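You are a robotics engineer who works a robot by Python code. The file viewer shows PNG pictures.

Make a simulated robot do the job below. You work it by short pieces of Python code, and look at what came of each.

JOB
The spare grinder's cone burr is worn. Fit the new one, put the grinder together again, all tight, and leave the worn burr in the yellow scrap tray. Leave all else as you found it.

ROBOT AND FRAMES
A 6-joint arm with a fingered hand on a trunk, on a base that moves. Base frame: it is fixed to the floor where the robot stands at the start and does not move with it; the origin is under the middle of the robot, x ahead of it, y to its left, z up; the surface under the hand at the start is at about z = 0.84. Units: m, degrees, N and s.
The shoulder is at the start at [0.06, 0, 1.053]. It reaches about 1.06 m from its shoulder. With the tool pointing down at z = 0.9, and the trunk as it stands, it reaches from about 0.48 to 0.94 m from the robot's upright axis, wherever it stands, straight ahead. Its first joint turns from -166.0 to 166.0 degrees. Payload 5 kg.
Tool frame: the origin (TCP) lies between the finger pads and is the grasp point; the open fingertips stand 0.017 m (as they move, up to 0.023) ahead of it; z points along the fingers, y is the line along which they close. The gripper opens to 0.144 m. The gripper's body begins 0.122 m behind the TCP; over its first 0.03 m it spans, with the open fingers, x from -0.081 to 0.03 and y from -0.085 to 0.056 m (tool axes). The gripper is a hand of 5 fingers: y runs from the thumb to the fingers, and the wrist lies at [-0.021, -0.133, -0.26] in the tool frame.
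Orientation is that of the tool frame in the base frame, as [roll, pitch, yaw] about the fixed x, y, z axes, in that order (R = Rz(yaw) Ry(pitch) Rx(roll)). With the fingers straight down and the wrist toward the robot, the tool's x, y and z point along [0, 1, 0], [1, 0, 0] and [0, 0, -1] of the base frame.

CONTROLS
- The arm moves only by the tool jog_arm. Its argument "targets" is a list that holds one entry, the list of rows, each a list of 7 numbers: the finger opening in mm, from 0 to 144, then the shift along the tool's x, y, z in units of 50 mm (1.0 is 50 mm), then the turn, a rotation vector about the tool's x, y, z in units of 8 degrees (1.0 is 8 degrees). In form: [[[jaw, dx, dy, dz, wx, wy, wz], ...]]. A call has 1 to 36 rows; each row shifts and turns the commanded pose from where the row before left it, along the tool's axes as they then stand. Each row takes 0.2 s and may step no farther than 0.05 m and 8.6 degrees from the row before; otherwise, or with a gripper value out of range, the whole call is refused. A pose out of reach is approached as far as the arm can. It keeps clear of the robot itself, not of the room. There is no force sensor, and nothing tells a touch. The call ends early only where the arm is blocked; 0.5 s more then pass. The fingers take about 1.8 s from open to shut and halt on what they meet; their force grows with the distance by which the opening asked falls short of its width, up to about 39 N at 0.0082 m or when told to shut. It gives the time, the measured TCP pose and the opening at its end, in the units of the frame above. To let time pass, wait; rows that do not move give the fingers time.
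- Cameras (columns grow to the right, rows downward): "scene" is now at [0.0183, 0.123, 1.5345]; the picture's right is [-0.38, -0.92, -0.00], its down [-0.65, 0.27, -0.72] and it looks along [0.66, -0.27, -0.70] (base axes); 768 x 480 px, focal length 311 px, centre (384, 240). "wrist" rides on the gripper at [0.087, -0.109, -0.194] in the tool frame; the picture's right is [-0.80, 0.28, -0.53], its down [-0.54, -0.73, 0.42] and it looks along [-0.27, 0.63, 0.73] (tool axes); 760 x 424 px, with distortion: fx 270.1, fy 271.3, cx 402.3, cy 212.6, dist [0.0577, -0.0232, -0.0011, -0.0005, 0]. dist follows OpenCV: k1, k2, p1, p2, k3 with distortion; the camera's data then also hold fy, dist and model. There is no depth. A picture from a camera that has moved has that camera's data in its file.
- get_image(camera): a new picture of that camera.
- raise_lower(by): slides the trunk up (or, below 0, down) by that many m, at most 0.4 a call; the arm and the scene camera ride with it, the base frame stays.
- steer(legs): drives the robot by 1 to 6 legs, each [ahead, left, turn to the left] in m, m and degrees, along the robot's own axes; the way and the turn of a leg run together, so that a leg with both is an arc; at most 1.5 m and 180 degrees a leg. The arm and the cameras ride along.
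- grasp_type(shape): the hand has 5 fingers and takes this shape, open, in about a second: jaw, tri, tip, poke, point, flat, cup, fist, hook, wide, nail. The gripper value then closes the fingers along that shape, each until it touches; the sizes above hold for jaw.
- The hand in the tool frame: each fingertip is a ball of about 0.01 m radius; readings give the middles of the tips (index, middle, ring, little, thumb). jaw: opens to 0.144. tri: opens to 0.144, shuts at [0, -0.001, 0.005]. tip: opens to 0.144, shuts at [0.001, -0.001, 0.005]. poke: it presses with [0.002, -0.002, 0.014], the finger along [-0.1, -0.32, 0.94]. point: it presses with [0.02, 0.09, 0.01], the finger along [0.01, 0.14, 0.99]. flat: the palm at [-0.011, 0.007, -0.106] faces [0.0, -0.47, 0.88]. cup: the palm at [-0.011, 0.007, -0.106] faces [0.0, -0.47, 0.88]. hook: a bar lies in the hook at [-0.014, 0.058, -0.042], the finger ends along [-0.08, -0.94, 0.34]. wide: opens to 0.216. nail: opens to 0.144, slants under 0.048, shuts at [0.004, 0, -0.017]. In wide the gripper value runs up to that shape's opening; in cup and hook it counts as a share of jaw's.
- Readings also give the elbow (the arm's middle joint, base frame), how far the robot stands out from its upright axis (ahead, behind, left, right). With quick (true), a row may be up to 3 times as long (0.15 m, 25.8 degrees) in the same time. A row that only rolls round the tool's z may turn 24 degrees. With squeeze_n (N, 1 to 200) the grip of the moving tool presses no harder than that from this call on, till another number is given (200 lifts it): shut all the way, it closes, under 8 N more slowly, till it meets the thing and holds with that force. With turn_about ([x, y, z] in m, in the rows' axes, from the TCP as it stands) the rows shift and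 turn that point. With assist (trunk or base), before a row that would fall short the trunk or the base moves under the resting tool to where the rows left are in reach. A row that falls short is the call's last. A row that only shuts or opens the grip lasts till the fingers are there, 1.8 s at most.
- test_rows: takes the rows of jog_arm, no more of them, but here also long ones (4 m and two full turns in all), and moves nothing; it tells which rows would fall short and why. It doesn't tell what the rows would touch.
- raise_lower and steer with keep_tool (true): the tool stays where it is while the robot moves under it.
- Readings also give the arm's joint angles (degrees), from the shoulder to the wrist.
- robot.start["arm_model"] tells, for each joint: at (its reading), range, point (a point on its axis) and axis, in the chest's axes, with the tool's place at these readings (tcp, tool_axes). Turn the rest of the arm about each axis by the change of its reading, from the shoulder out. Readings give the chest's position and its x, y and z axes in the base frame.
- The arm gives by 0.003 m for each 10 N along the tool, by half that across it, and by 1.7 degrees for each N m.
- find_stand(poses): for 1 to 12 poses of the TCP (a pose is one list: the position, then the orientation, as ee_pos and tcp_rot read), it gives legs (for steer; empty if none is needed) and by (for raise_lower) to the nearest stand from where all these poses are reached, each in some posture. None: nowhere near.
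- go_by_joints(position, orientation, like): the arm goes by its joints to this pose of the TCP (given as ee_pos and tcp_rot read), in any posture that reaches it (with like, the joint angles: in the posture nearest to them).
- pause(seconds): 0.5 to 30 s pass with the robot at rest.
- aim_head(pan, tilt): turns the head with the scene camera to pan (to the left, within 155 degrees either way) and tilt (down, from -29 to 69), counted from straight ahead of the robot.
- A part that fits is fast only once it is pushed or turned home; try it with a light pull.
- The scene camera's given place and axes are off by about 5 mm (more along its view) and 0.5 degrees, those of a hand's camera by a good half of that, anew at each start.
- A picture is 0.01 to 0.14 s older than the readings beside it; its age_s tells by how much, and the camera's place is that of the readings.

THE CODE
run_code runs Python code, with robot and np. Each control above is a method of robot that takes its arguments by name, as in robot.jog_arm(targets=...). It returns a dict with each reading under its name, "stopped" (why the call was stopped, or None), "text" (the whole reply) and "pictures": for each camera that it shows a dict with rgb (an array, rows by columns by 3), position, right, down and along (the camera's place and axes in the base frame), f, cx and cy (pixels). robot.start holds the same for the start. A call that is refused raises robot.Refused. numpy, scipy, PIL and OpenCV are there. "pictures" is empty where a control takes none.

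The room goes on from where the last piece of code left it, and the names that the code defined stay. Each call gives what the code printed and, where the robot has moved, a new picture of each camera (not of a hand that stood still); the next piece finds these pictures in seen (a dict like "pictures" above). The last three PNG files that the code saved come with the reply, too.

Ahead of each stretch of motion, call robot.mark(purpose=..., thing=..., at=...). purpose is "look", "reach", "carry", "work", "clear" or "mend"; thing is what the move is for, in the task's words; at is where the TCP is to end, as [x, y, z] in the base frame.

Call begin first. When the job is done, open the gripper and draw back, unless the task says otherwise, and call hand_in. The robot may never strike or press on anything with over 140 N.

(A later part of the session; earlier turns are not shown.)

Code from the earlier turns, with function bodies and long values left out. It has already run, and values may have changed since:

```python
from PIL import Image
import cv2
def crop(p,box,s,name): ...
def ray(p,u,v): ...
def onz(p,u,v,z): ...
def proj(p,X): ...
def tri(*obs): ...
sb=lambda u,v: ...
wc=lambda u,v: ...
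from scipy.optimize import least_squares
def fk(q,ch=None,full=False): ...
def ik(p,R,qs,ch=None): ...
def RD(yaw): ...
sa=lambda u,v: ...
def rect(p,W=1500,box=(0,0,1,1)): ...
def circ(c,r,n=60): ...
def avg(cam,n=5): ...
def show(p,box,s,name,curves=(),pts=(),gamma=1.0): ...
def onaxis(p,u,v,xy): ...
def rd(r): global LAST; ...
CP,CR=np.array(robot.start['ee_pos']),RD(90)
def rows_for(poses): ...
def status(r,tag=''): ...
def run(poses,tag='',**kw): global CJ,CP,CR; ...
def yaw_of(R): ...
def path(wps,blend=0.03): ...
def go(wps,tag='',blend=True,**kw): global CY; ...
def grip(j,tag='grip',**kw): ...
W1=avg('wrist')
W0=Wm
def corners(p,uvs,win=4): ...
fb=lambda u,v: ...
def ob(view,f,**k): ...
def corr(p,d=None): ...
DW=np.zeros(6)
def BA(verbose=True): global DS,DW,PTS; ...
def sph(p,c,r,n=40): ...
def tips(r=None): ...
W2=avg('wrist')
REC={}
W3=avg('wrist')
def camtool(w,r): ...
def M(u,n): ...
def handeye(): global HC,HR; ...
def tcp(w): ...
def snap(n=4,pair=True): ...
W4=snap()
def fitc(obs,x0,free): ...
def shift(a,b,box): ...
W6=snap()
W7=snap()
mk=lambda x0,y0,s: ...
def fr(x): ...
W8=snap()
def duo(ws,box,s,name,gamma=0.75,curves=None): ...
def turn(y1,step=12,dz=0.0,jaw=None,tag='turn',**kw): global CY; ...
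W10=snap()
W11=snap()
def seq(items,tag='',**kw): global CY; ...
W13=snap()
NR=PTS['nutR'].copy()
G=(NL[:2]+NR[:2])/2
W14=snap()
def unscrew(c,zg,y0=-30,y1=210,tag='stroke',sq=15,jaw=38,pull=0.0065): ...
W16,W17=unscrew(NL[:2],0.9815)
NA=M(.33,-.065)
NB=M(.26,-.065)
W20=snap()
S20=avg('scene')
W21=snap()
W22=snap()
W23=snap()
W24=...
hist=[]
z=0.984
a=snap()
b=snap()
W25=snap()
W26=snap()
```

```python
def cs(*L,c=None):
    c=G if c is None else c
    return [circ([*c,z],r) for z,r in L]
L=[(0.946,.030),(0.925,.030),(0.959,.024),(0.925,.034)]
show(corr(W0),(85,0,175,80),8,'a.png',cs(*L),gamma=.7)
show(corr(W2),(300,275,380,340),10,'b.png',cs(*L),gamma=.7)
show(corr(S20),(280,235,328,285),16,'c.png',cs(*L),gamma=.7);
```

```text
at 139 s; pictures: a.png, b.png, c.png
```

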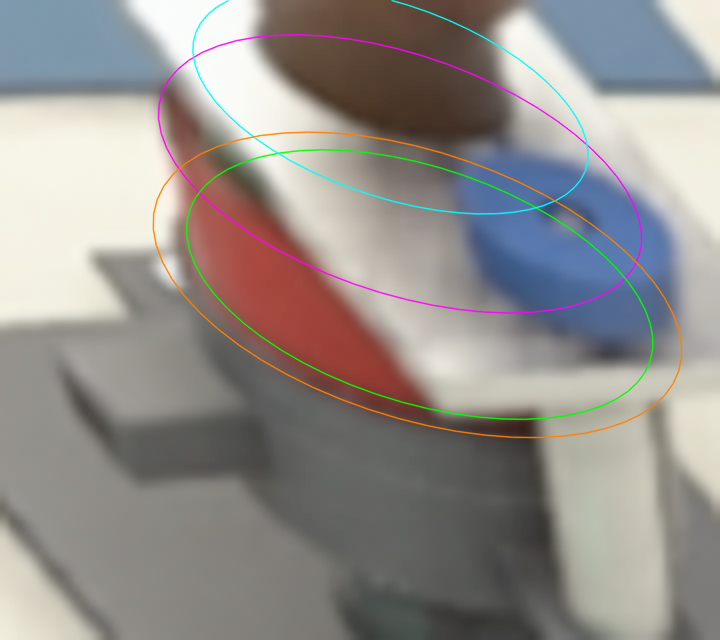

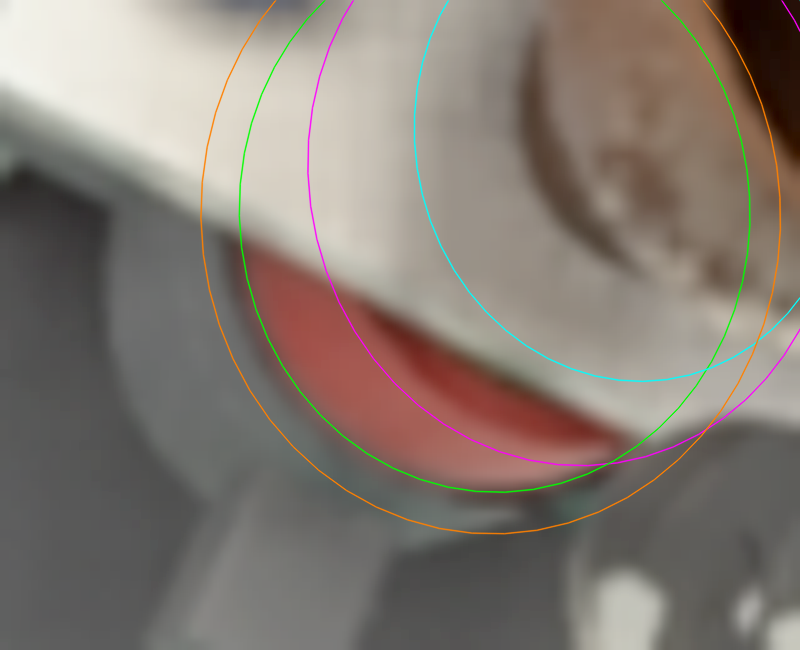

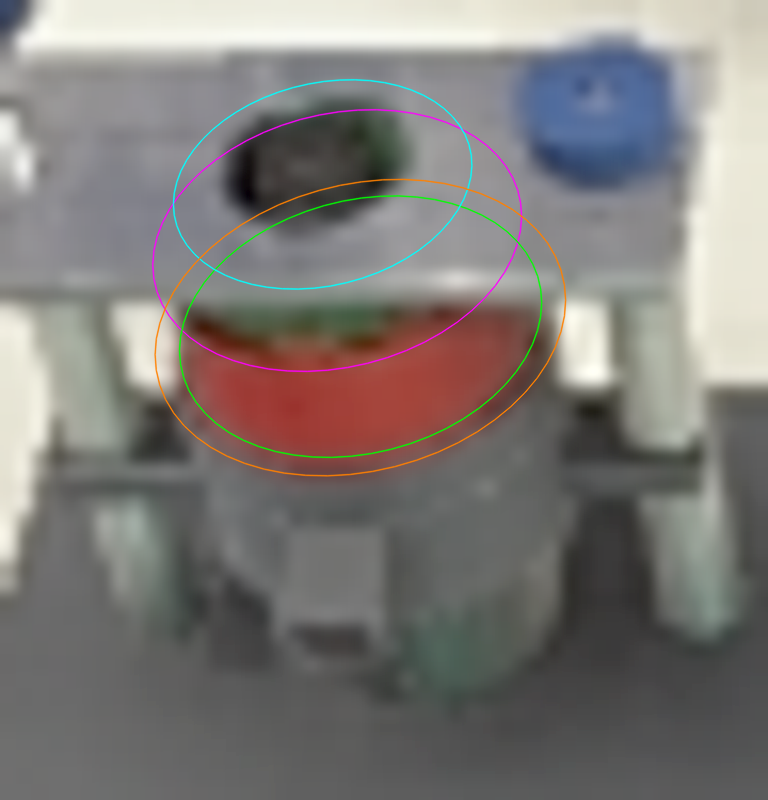

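```python
PC=np.mean([PTS[k] for k in('pFL','pBL','pFR','pBR')],0);print(PC,G)
YG=68.15
robot.mark(purpose='reach',thing='top plate of the grinder',at=[*G,0.9655])
go([([*NB,0.905],94,38,0.025),([*M(.13,-.02),1.015],78,60,0.04),([*G,1.008],YG,72,0.035),([*G,0.965],YG,72,0.013)],'at plate')
W27=snap()
r=grip(0,squeeze_n=12);print(r['fingertips'])
W28=snap()
duo([W27,W28],(310,200,450,345),5,'a.png')
```

```text
[0.6304 0.11   0.963 ] [0.6303 0.1102]
at plate t 142.8 pos [0.6312 0.1085 0.9651] err mm [ 0.9 -1.7  0.1] rot err [-0.19  0.07 -0.05] yaw 68.1 grip 0.0717 
  cam-tcp [0.6311 0.1091 0.9646] err mm [ 0.7 -1.  -0.4] rot [-0.01  0.1  -0.02]
grip t 144.3 pos [0.6312 0.1086 0.9652] err mm [ 0.9 -1.6  0.2] rot err [-0.19  0.07 -0.05] yaw 68.1 grip 0.0503 
[[0.0122, 0.0337, 0.0045], [-0.0126, 0.0331, 0.0047], [-0.035, -0.0095, -0.0814], [-0.051, -0.0122, -0.0909], [-0.0002, -0.0371, 0.0036]]
  cam-tcp [0.6311 0.1093 0.9648] err mm [ 0.8 -0.8 -0.2] rot [-0.01  0.08 -0.04]
at 144 s; pictures: scene, wrist, a.png
```

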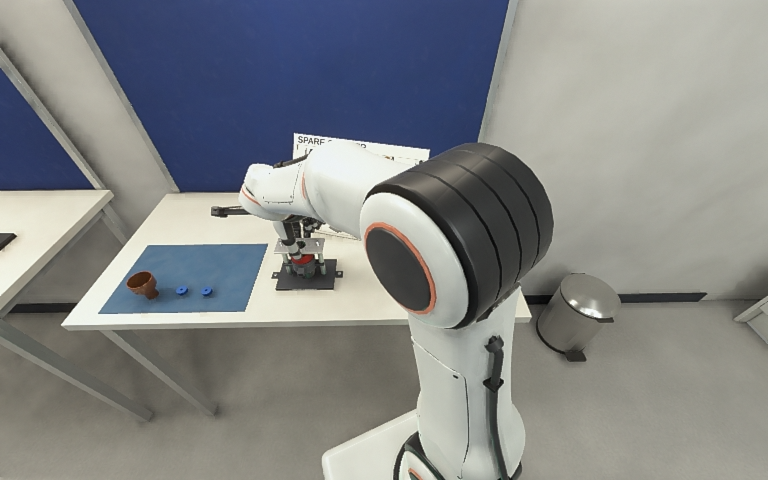

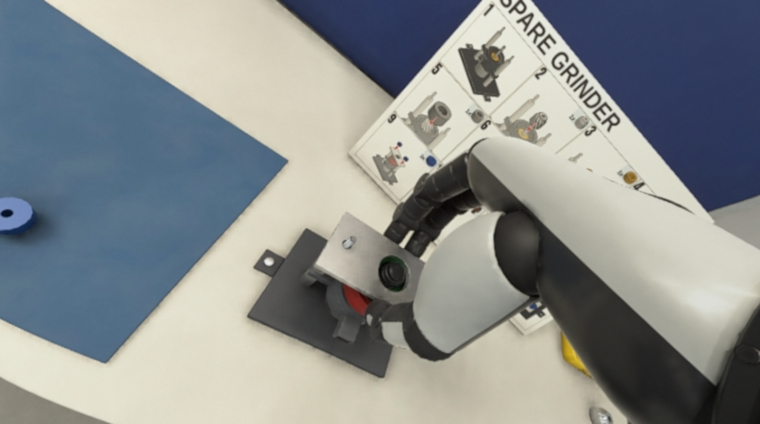

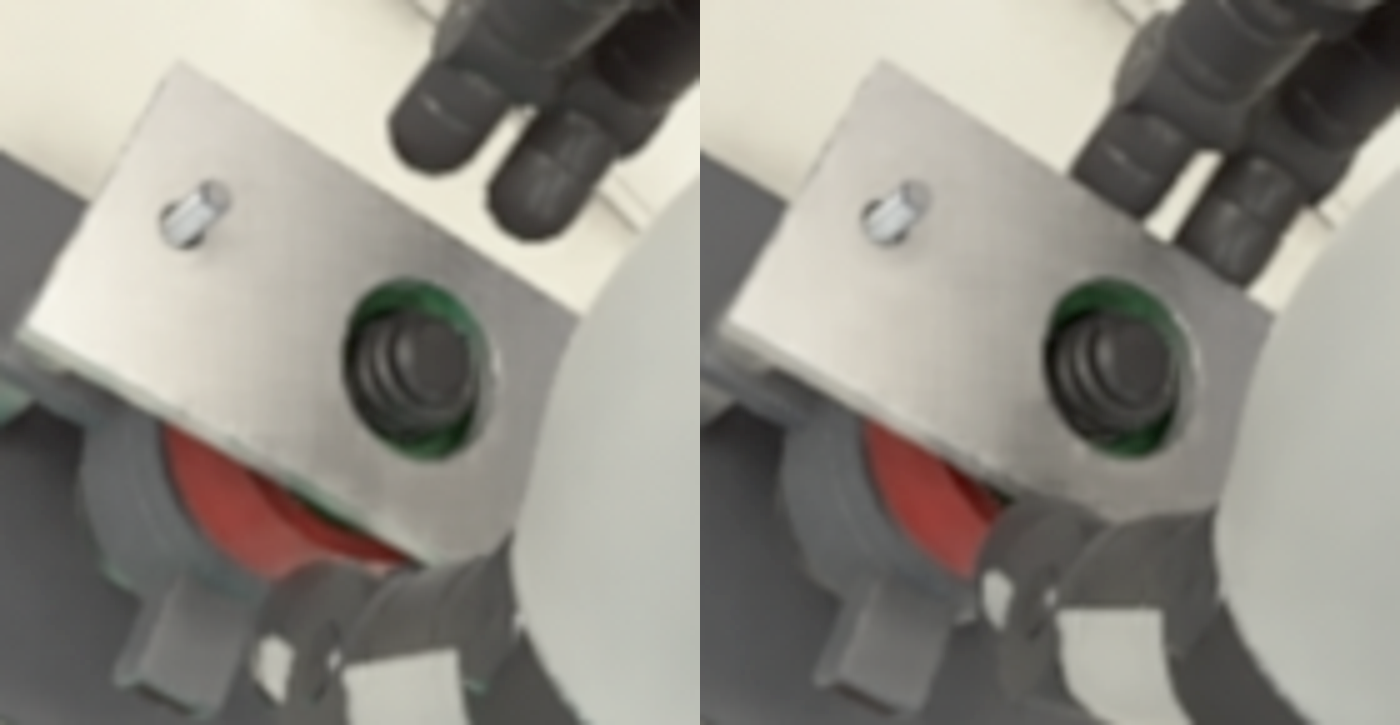

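```python
REC['plate']=dict(cp=CP.copy(),W=W28,Wopen=W27)
f26=mk(330,200,7)
nA=onz(corr(W26),*f26(828-665,39),0.8415+0.0156);nB=onz(corr(W26),*f26(1113-665,502),0.8415+0.0156);print(nA,nB,NA,NB)
print(tri((corr(W26),*f26(828-665,39)),(corr(W22),*mk(365,240,8)(1224-960,254))))
PP=(nA[:2]+nB[:2])/2;PY=np.degrees(np.arctan2(*(nA-nB)[1::-1]));print(PP,PY)
robot.mark(purpose='carry',thing='top plate of the grinder',at=[*PP,0.8635])
go([([G[0]+.0003,G[1]+.0003,0.997],YG,0,0.006)],'lift',blend=False)
W29=snap();S29=avg('scene')
duo([W28,W29],(310,200,450,345),5,'a.png');show(S29,(262,215,340,285),11,'b.png');
```

```text
[0.6995 0.4373 0.8571] [0.6698 0.3758 0.8571] [0.6937 0.4405] [0.6675 0.3756]
(array([0.6992, 0.4373, 0.8577]), [0.0001, 0.0001])
[0.6847 0.4065] 64.24732171208687
lift t 146.0 pos [0.6318 0.1094 0.9976] err mm [ 1.2 -1.1  0.6] rot err [-0.19  0.07 -0.05] yaw 68.1 grip 0.0475 
  cam-tcp [0.6316 0.1119 0.9981] err mm [1.  1.5 1.1] rot [ 0.02  0.16 -0.  ]
at 146 s; pictures: scene, wrist, a.png, b.png
```

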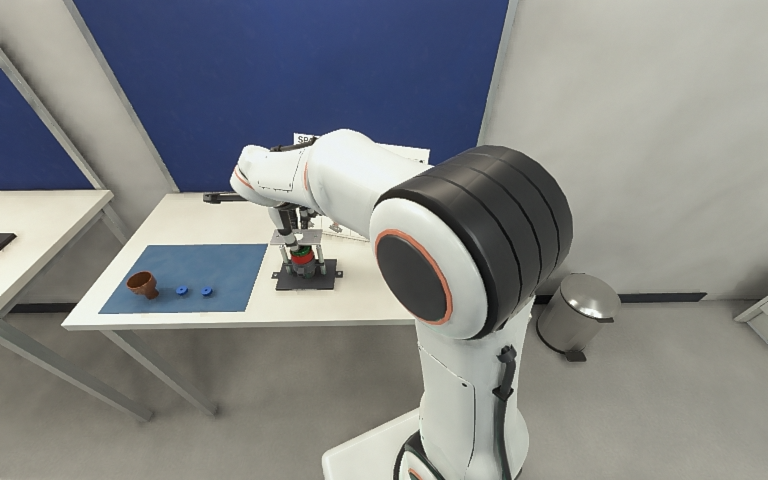

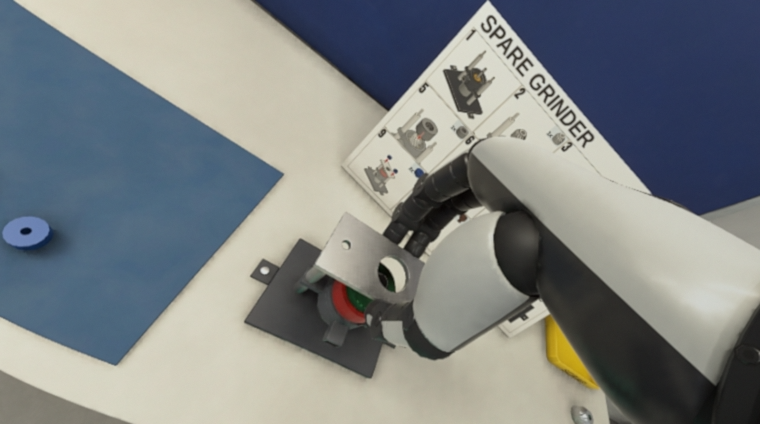

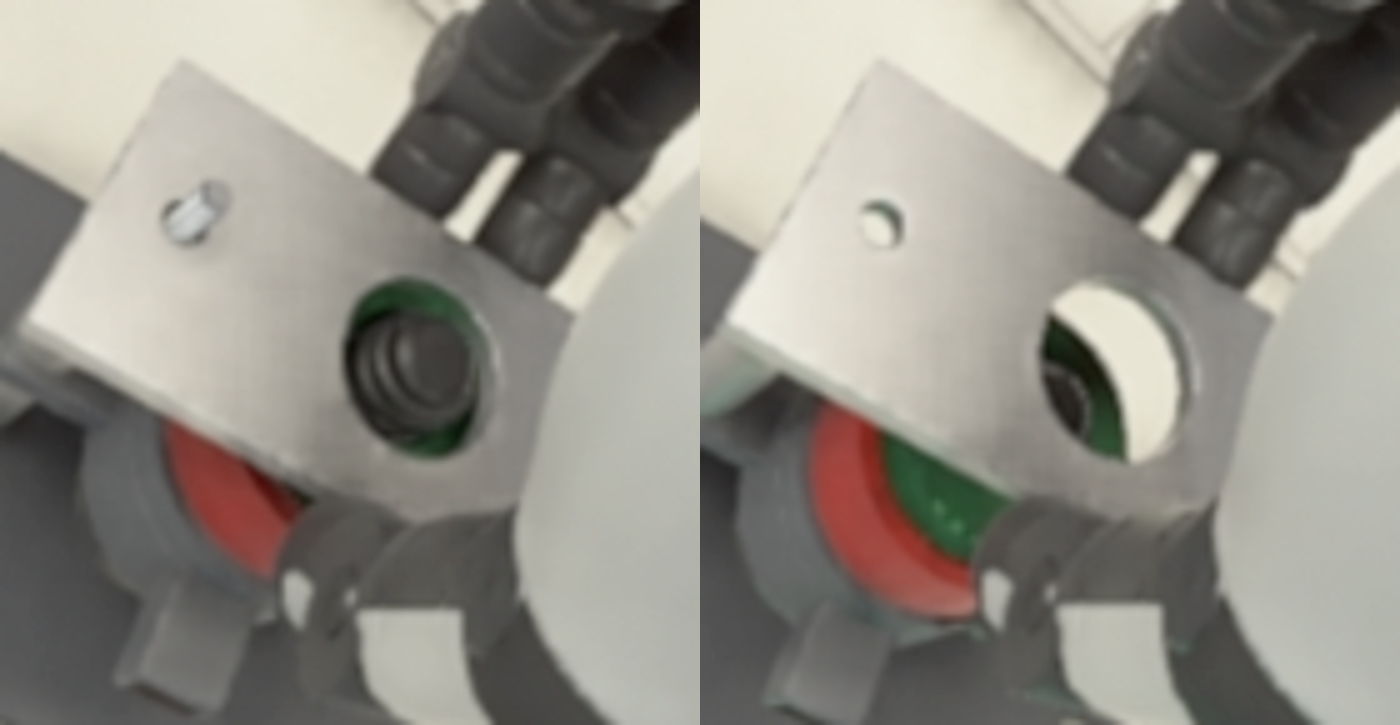

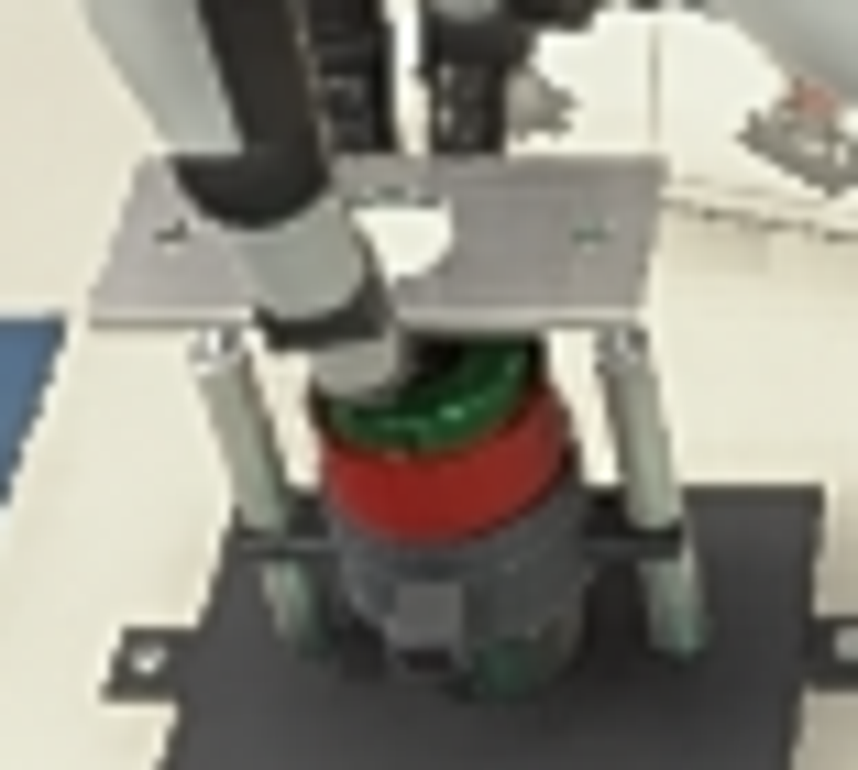

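```python
def blob(w,uv,r=4,bright=True):
    g=cv2.cvtColor(w['rgb'],cv2.COLOR_RGB2GRAY).astype(float)
    u,v=uv
    for it in range(3):
        yy,xx=np.mgrid[int(v)-r-2:int(v)+r+3,int(u)-r-2:int(u)+r+3]
        d=np.hypot(xx-u,yy-v);p=g[yy,xx];bg=np.median(p[(d>r)&(d<r+2)])
        a=(p-bg) if bright else (bg-p);a=np.clip(a/np.percentile(a[d<r],85),0,1)*(d<=r+.5);a[a<.25]=0
        u,v=(a*xx).sum()/a.sum(),(a*yy).sum()/a.sum()
    return np.array([u,v])
def edgepts(w,A,B,n=24,span=3.0):
    """subpixel edge offsets along the projected 3D segment; returns 3D pts, image pts, normals, strength"""
    g=cv2.GaussianBlur(w['rgb'].astype(np.float32),(0,0),0.6)
    t=np.linspace(0.08,0.92,n)[:,None];X=np.array(A)+t*(np.array(B)-np.array(A))
    uv=proj(w,X);tg=proj(w,X+1e-4*(np.array(B)-np.array(A)))-uv;tg/=np.linalg.norm(tg,axis=1)[:,None];nr=np.c_[-tg[:,1],tg[:,0]]
    s=np.arange(-span-1,span+1.01,.25);Q=(uv[:,None]+s[None,:,None]*nr[:,None]).astype(np.float32)
    I=cv2.remap(g,Q[...,0],Q[...,1],cv2.INTER_CUBIC)
    return X,uv,nr,s,I
for nm,w in dict(W2=W2,W3=W3,W27=W27,W28=W28,W29=W29).items():
    c=corr(w);o=[]
    for k in ('screwL',):
        uv=proj(c,PTS[k]);o.append((k,(blob(w,uv,6)-uv).round(2)))
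    for k in ('matBR','matFR','bFL','bFR','bBL'):
        uv=proj(c,PTS[k]);o.append((k,(corners(w,[uv],4)[0]-uv).round(2)))
    print(nm,o)
for w in (W20,W21,W22,W25,W26):
    p,R=tcp(w);uv=blob(w,(396,271),4,False);X=onz(corr(w),*uv,p[2]-.002);print(uv,R.T@(X-p))
```

```text
W2 [('screwL', array([-0.11, -0.62])), ('matBR', array([ 0.16, -0.51])), ('matFR', array([-0.29, -1.01])), ('bFL', array([-0.84,  0.16])), ('bFR', array([0.42, 0.77])), ('bBL', array([-0.04, -0.35]))]
W3 [('screwL', array([0.19, 0.05])), ('matBR', array([0.21, 0.01])), ('matFR', array([0.76, 0.45])), ('bFL', array([-0.24,  0.9 ])), ('bFR', array([0.6 , 0.77])), ('bBL', array([ 0.27, -0.01]))]
W27 [('screwL', array([-0.78,  0.14])), ('matBR', array([-0.34,  0.23])), ('matFR', array([ 0.02, -0.13])), ('bFL', array([-1.45,  0.91])), ('bFR', array([0.21, 0.5 ])), ('bBL', array([-0.58,  0.18]))]
W28 [('screwL', array([-0.76,  0.06])), ('matBR', array([-0.31,  0.24])), ('matFR', array([-0.66, -0.06])), ('bFL', array([-1.53,  0.99])), ('bFR', array([0.03, 0.41])), ('bBL', array([-0.56,  0.15]))]
W29 [('screwL', array([-2.37,  0.06])), ('matBR', array([-1.68, -0.52])), ('matFR', array([-3.99,  0.88])), ('bFL', array([-3.29,  1.29])), ('bFR', array([-1.24,  1.09])), ('bBL', array([-1.91, -0.09]))]
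[396.9691 271.2339] [-0.0019  0.002   0.002 ]
[396.9649 271.4752] [-0.0019  0.0018  0.002 ]
[397.2363 271.6217] [-0.0022  0.0018  0.002 ]
[394.1853 272.5583] [ 0.0002 -0.0005  0.002 ]
[393.4256 271.4732] [ 0.0012 -0.      0.002 ]
at 146 s; pictures: none, as the robot has not moved
```

```python
PP=np.array([0.684,0.407]);PY=67
go([([*M(.03,0),1.005],YG,0,0.02),([*M(.16,-.03),1.0],YG,0,0.04),([*PP,0.89],PY,0,0.04),([*PP,0.8625],PY,0,0.008)],'plate down')
W30=snap();S30=avg('scene')
duo([W29,W30],(310,200,450,345),5,'a.png');show(S30,(150,265,240,315),11,'b.png',gamma=.7);
print(shift(W29,W30,(335,232,360,258)))
```

```text
plate down t 149.0 pos [0.6847 0.4063 0.8653] err mm [ 0.7 -0.7  2.8] rot err [ 0.09 -0.04  0.1 ] yaw 67.1 grip 0.0475 
  cam-tcp [0.6858 0.4066 0.8654] err mm [ 1.8 -0.4  2.9] rot [ 0.09 -0.16  0.15]
(array([-2.02,  1.97], dtype=float32), 0.595)
at 149 s; pictures: scene, wrist, a.png, b.png
```

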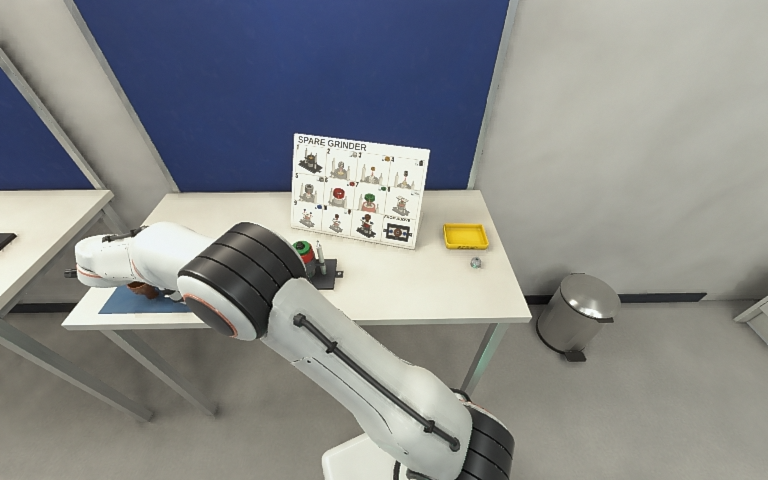

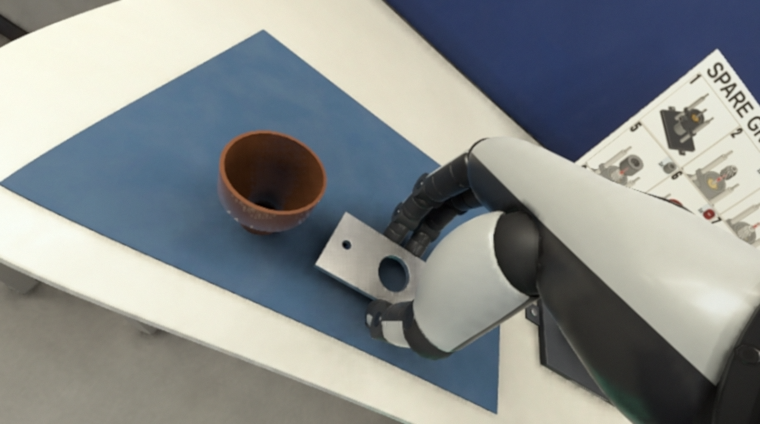

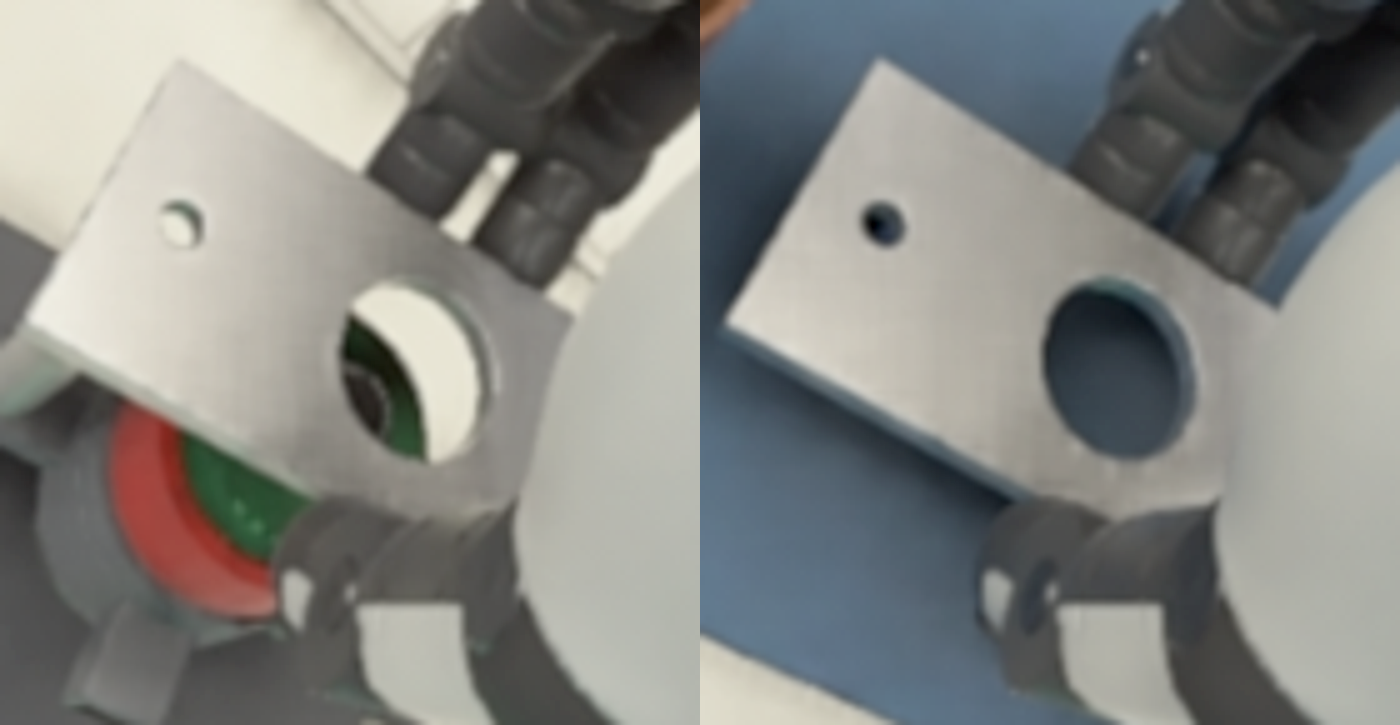

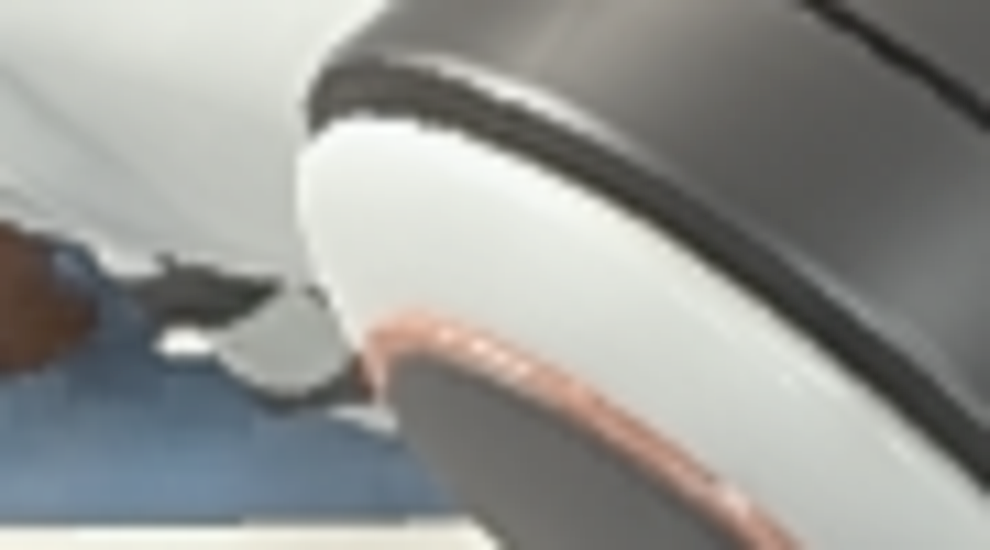

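```python
robot.mark(purpose='clear',thing='top plate of the grinder',at=[*PP,0.90])
seq([('to',[*PP,0.8645]),('jaw',70)],'open');W31=snap()
REC['plate'].update(place=CP.copy(),pyaw=PY,Wplace=W30,Wrel=W31)
robot.mark(purpose='reach',thing='green ring of the grinder',at=[*G,0.957])
go([([*PP,0.905],PY,70,0.022),([*M(.13,-.02),1.015],YG,70,0.04),([*G,1.005],YG,68,0.035)],'over green')
W32=snap();S32=avg('scene')
duo([W30,W31],(310,200,450,345),5,'a.png')
f32=show(corr(W32),(310,225,420,345),9,'b.png',gamma=.7)
```

```text
open t 150.9 pos [0.6843 0.4068 0.8638] err mm [ 0.3 -0.2 -0.7] rot err [0.04 0.09 0.1 ] yaw 67.1 grip 0.0695 
  cam-tcp [0.6849 0.4075 0.8642] err mm [ 0.9  0.5 -0.3] rot [0.08 0.01 0.01]
over green t 153.7 pos [0.63   0.109  1.0061] err mm [-0.3 -1.2  1.1] rot err [ 0.19 -0.07  0.15] yaw 68.3 grip 0.0683 
  cam-tcp [0.6322 0.1091 1.006 ] err mm [ 1.9 -1.1  1. ] rot [ 0.15 -0.07  0.26]
at 154 s; pictures: scene, wrist, a.png, b.png
```

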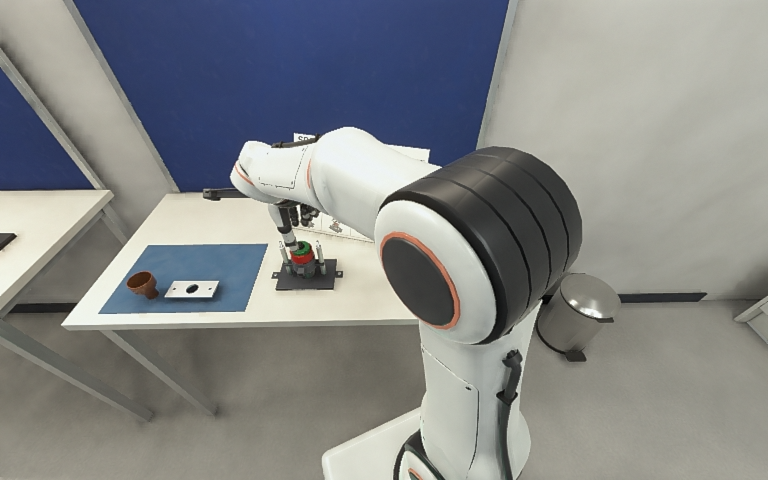

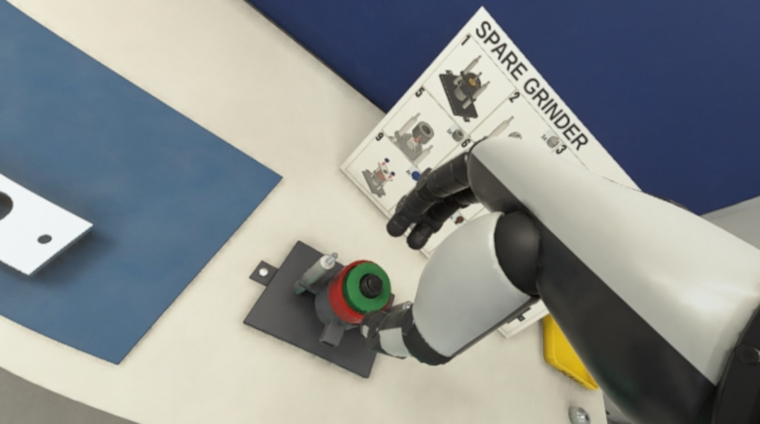

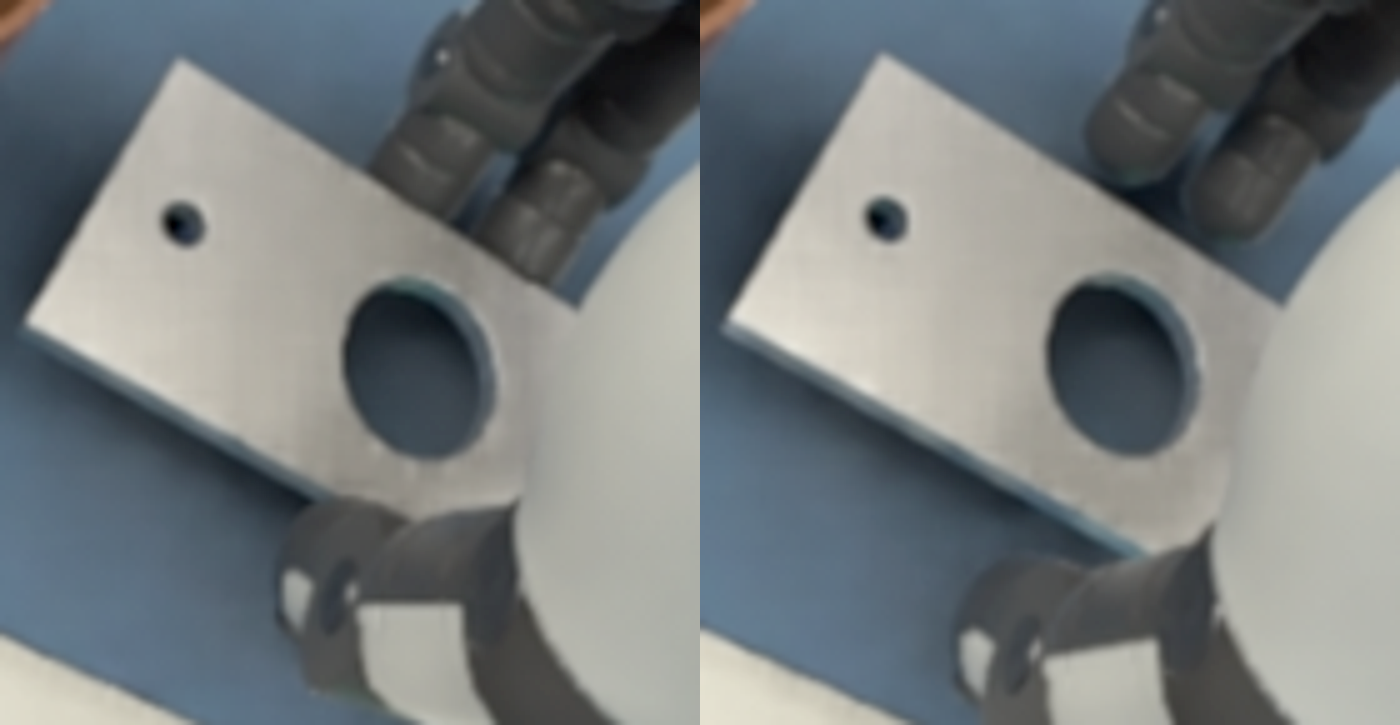

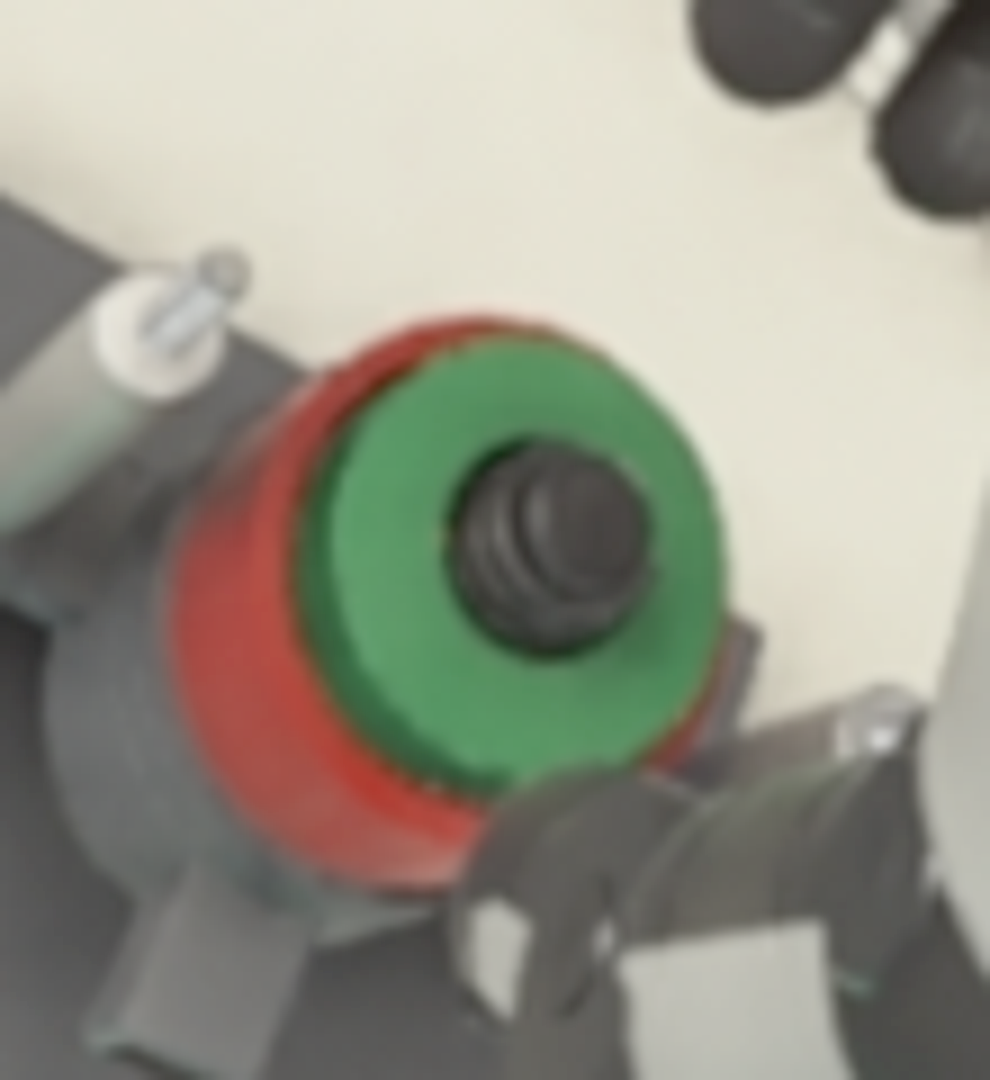

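```python
# model: base centre x,y,yaw,a,b,ztop,zbot | mat right u, front n, back n, z, yaw | board TL(3), TR(3), BL(3)
BLc=PTS['bdTL']+(np.array([0.5995,-0.2165,0.845])-PTS['bdTR'])
MP=np.r_[G,np.radians(68.15),0.0792,0.0540,0.8480,0.8420, 0.1445,-0.1205,0.1295,0.8412,np.radians(68.15), PTS['bdTL'],PTS['bdTR'],0.52]
def segs(m,cam):
    c=m[:2];u=np.array([np.cos(m[2]),np.sin(m[2])]);n=np.array([u[1],-u[0]]);a,b=m[3:5];S=[]
    for d,h,t,l in ((u,a,n,b),(-u,a,-n,b),(n,b,-u,a),(-n,b,u,a)):
        z=m[6] if (cam[:2]-c)@d>h else m[5]
        S.append((np.r_[c+d*h-t*l,z],np.r_[c+d*h+t*l,z],np.r_[d,0],'base'))
    u=np.array([np.cos(m[11]),np.sin(m[11])]);n=np.array([u[1],-u[0]]);g0=np.array([0.6303,0.1102])
    P_=lambda a,b:np.r_[g0+a*u+b*n,m[10]]
    S+=[(P_(m[7],m[8]),P_(m[7],m[9]),np.r_[-u,0],'mat'),(P_(m[7],m[8]),P_(m[18],m[8]),np.r_[-n,0],'mat'),(P_(m[7],m[9]),P_(m[18],m[9]),np.r_[n,0],'mat'),(P_(m[18],m[8]),P_(m[18],m[9]),np.r_[u,0],'mat')]
    S.append((m[12:15],m[15:18],np.array([0,0,1.]),'board'))
    return S
def detect(w,c,m,span=4.5):
    g=w['rgb'].astype(np.float32);out=[]
    for i,(A,B,d,kind) in enumerate(segs(m,c['position'])):
        t=np.linspace(.04,.96,30);X=A+t[:,None]*(B-A)
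        if ((X-c['position'])@c['along']).min()<0.03: continue
        uv=proj(c,X);tg=proj(c,X+1e-4*(B-A))-uv;tg/=np.linalg.norm(tg,axis=1)[:,None];nr=np.c_[-tg[:,1],tg[:,0]]
        nr*=np.sign(np.sum(nr*(proj(c,X+1e-3*d)-uv),1))[:,None]
        s=np.arange(-span-3,span+3.01,.25)
        for k in range(len(t)):
            if not(10<uv[k,0]<750 and 10<uv[k,1]<414): continue
            Q=(uv[k]+s[:,None,None]*nr[k]+np.array([-1,0,1])[None,:,None]*tg[k]).astype(np.float32)
            I=cv2.remap(g,Q[...,0],Q[...,1],cv2.INTER_LINEAR).mean(1);R_=I[:,0]*(-1 if kind=='board' else 1)
            gr=R_[8:]-R_[:-8];j=np.argmax(gr[8:-8])+12
            lo,hi=I[j-11],I[min(j+11,len(s)-1)]
            if kind=='board': lo,hi=hi,lo
            if hi[0]<150 or hi[0]<hi[2] or hi[0]-lo[0]<60: continue
            if kind=='base' and (abs(lo[0]-lo[2])>14): continue
            if kind!='base' and lo[2]-lo[0]<25: continue
            a_,b_=R_[j-11],R_[min(j+11,len(s)-1)];seg=(R_[j-11:j+12]-a_)/(b_-a_)
            e=s[j-11]+.25*np.sum(1-seg)-.125
            if abs(e-s[j])<1: out.append((i,t[k],*(uv[k]+e*nr[k]),*nr[k]))
    return np.array(out)
def eres(c,m,D):
    if len(D)==0: return np.zeros(0)
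    S=segs(m,c['position']);A=np.array([s[0] for s in S]);B=np.array([s[1] for s in S]);i=D[:,0].astype(int)
    return np.sum((proj(c,A[i]+D[:,1:2]*(B[i]-A[i])).reshape(-1,2)-D[:,2:4])*D[:,4:6],1)
SIG=np.r_[[.0009]*3,[np.radians(.12)]*3]
def refine(w,verbose=False):
    d=np.zeros(6)
    for sp in (4.5,2.5):
        D=detect(w,corr(w,DW+d),MP,sp)
        r=least_squares(lambda x:np.r_[eres(corr(w,DW+x),MP,D)/.4,x/SIG],d,x_scale=1e-3,loss='cauchy',f_scale=2.0);d=r.x
    c=corr(w,DW+d);e=eres(c,MP,D);c['D']=D;c['d']=d
    if verbose: print('  refine n',len(D),'med px',np.median(np.abs(e)).round(2),'d',(d[:3]*1e3).round(1),np.degrees(d[3:]).round(2))
    return c
ALL=dict(W0=W0,W1=W1,W2=W2,W3=W3,W4=W4,W6=W6,W7=W7,W8=W8,W10=W10,W11=W11,W13=W13,W14=W14,W16=W16,W17=W17,W20=W20,W22=W22,W23=W23,W24=W24,W26=W26,W27=W27,W29=W29,W31=W31,W32=W32)
for k,w in ALL.items():
    print(k,end='');c=refine(w,True)
c=refine(W32);im=cv2.resize(W32['rgb'],None,fx=2,fy=2)
for d in c['D']: cv2.circle(im,(int(d[2]*2+.5),int(d[3]*2+.5)),2,(255,0,255),-1)
Image.fromarray(im).save('a.png')
```

```text
W0  refine n 101 med px 0.3 d [-1.2 -1.9  1. ] [-0.04  0.11  0.02]
W1  refine n 125 med px 0.18 d [-0.3 -1.3  1.1] [ 0.07 -0.08 -0.1 ]
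W2  refine n 153 med px 0.26 d [2.5 0.5 1.2] [ 0.09 -0.37 -0.08]
W3  refine n 154 med px 0.27 d [1.2 0.4 1. ] [ 0.09 -0.22  0.11]
W4  refine n 52 med px 0.04 d [1.3 3.8 0.2] [-0.1   0.16  0.05]
W6  refine n 52 med px 0.04 d [2.6 4.2 0.8] [-0.07  0.1   0.12]
W7  refine n 93 med px 0.25 d [ 0.7 -0.4  2.2] [-0.16 -0.03 -0.06]
W8  refine n 89 med px 0.13 d [  1.1 -11.1   1.8] [-1.55 -0.   -0.78]
W10  refine n 162 med px 0.32 d [2.1 1.1 0.6] [ 0.23 -0.11  0.03]
W11  refine n 83 med px 0.19 d [-9.7  5.3  1.2] [ 0.68  1.44 -0.14]
W13  refine n 88 med px 0.29 d [ 1.1 -1.2  2. ] [-0.3  -0.03 -0.12]
W14  refine n 81 med px 0.13 d [-8.8  0.3  0.5] [-0.04  1.15 -0.78]
W16  refine n 93 med px 0.18 d [  0.2 -10.2   1.5] [-1.59 -0.05 -0.8 ]
W17  refine n 84 med px 0.16 d [-10.2   0.5   0.8] [-0.02  1.18 -0.55]
W20  refine n 93 med px 0.19 d [-11.    1.6   0. ] [-0.04  1.29 -0.53]
W22  refine n 83 med px 0.16 d [-0.9  3.7  4.2] [0.11 0.35 0.02]
W23  refine n 36 med px 0.09 d [-0.9  2.   2.9] [-0.11 -0.02  0.19]
W24  refine n 69 med px 0.19 d [-0.9 -0.3  9.8] [-0.58  0.55 -0.02]
W26  refine n 111 med px 0.23 d [-1.9  2.   1.7] [-0.09  0.53  0.2 ]
W27  refine n 144 med px 0.27 d [ 2.3 -0.8  0.4] [ 0.01 -0.24 -0.11]
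W29  refine n 157 med px 0.26 d [2.6 0.1 2.3] [ 0.05 -0.14 -0.06]
W31  refine n 104 med px 0.24 d [-1.6 -6.6 -2.8] [-0.89 -0.13 -0.43]
W32  refine n 165 med px 0.29 d [1.5 1.4 0.9] [ 0.05 -0.22  0.11]
at 154 s; pictures: a.png
```

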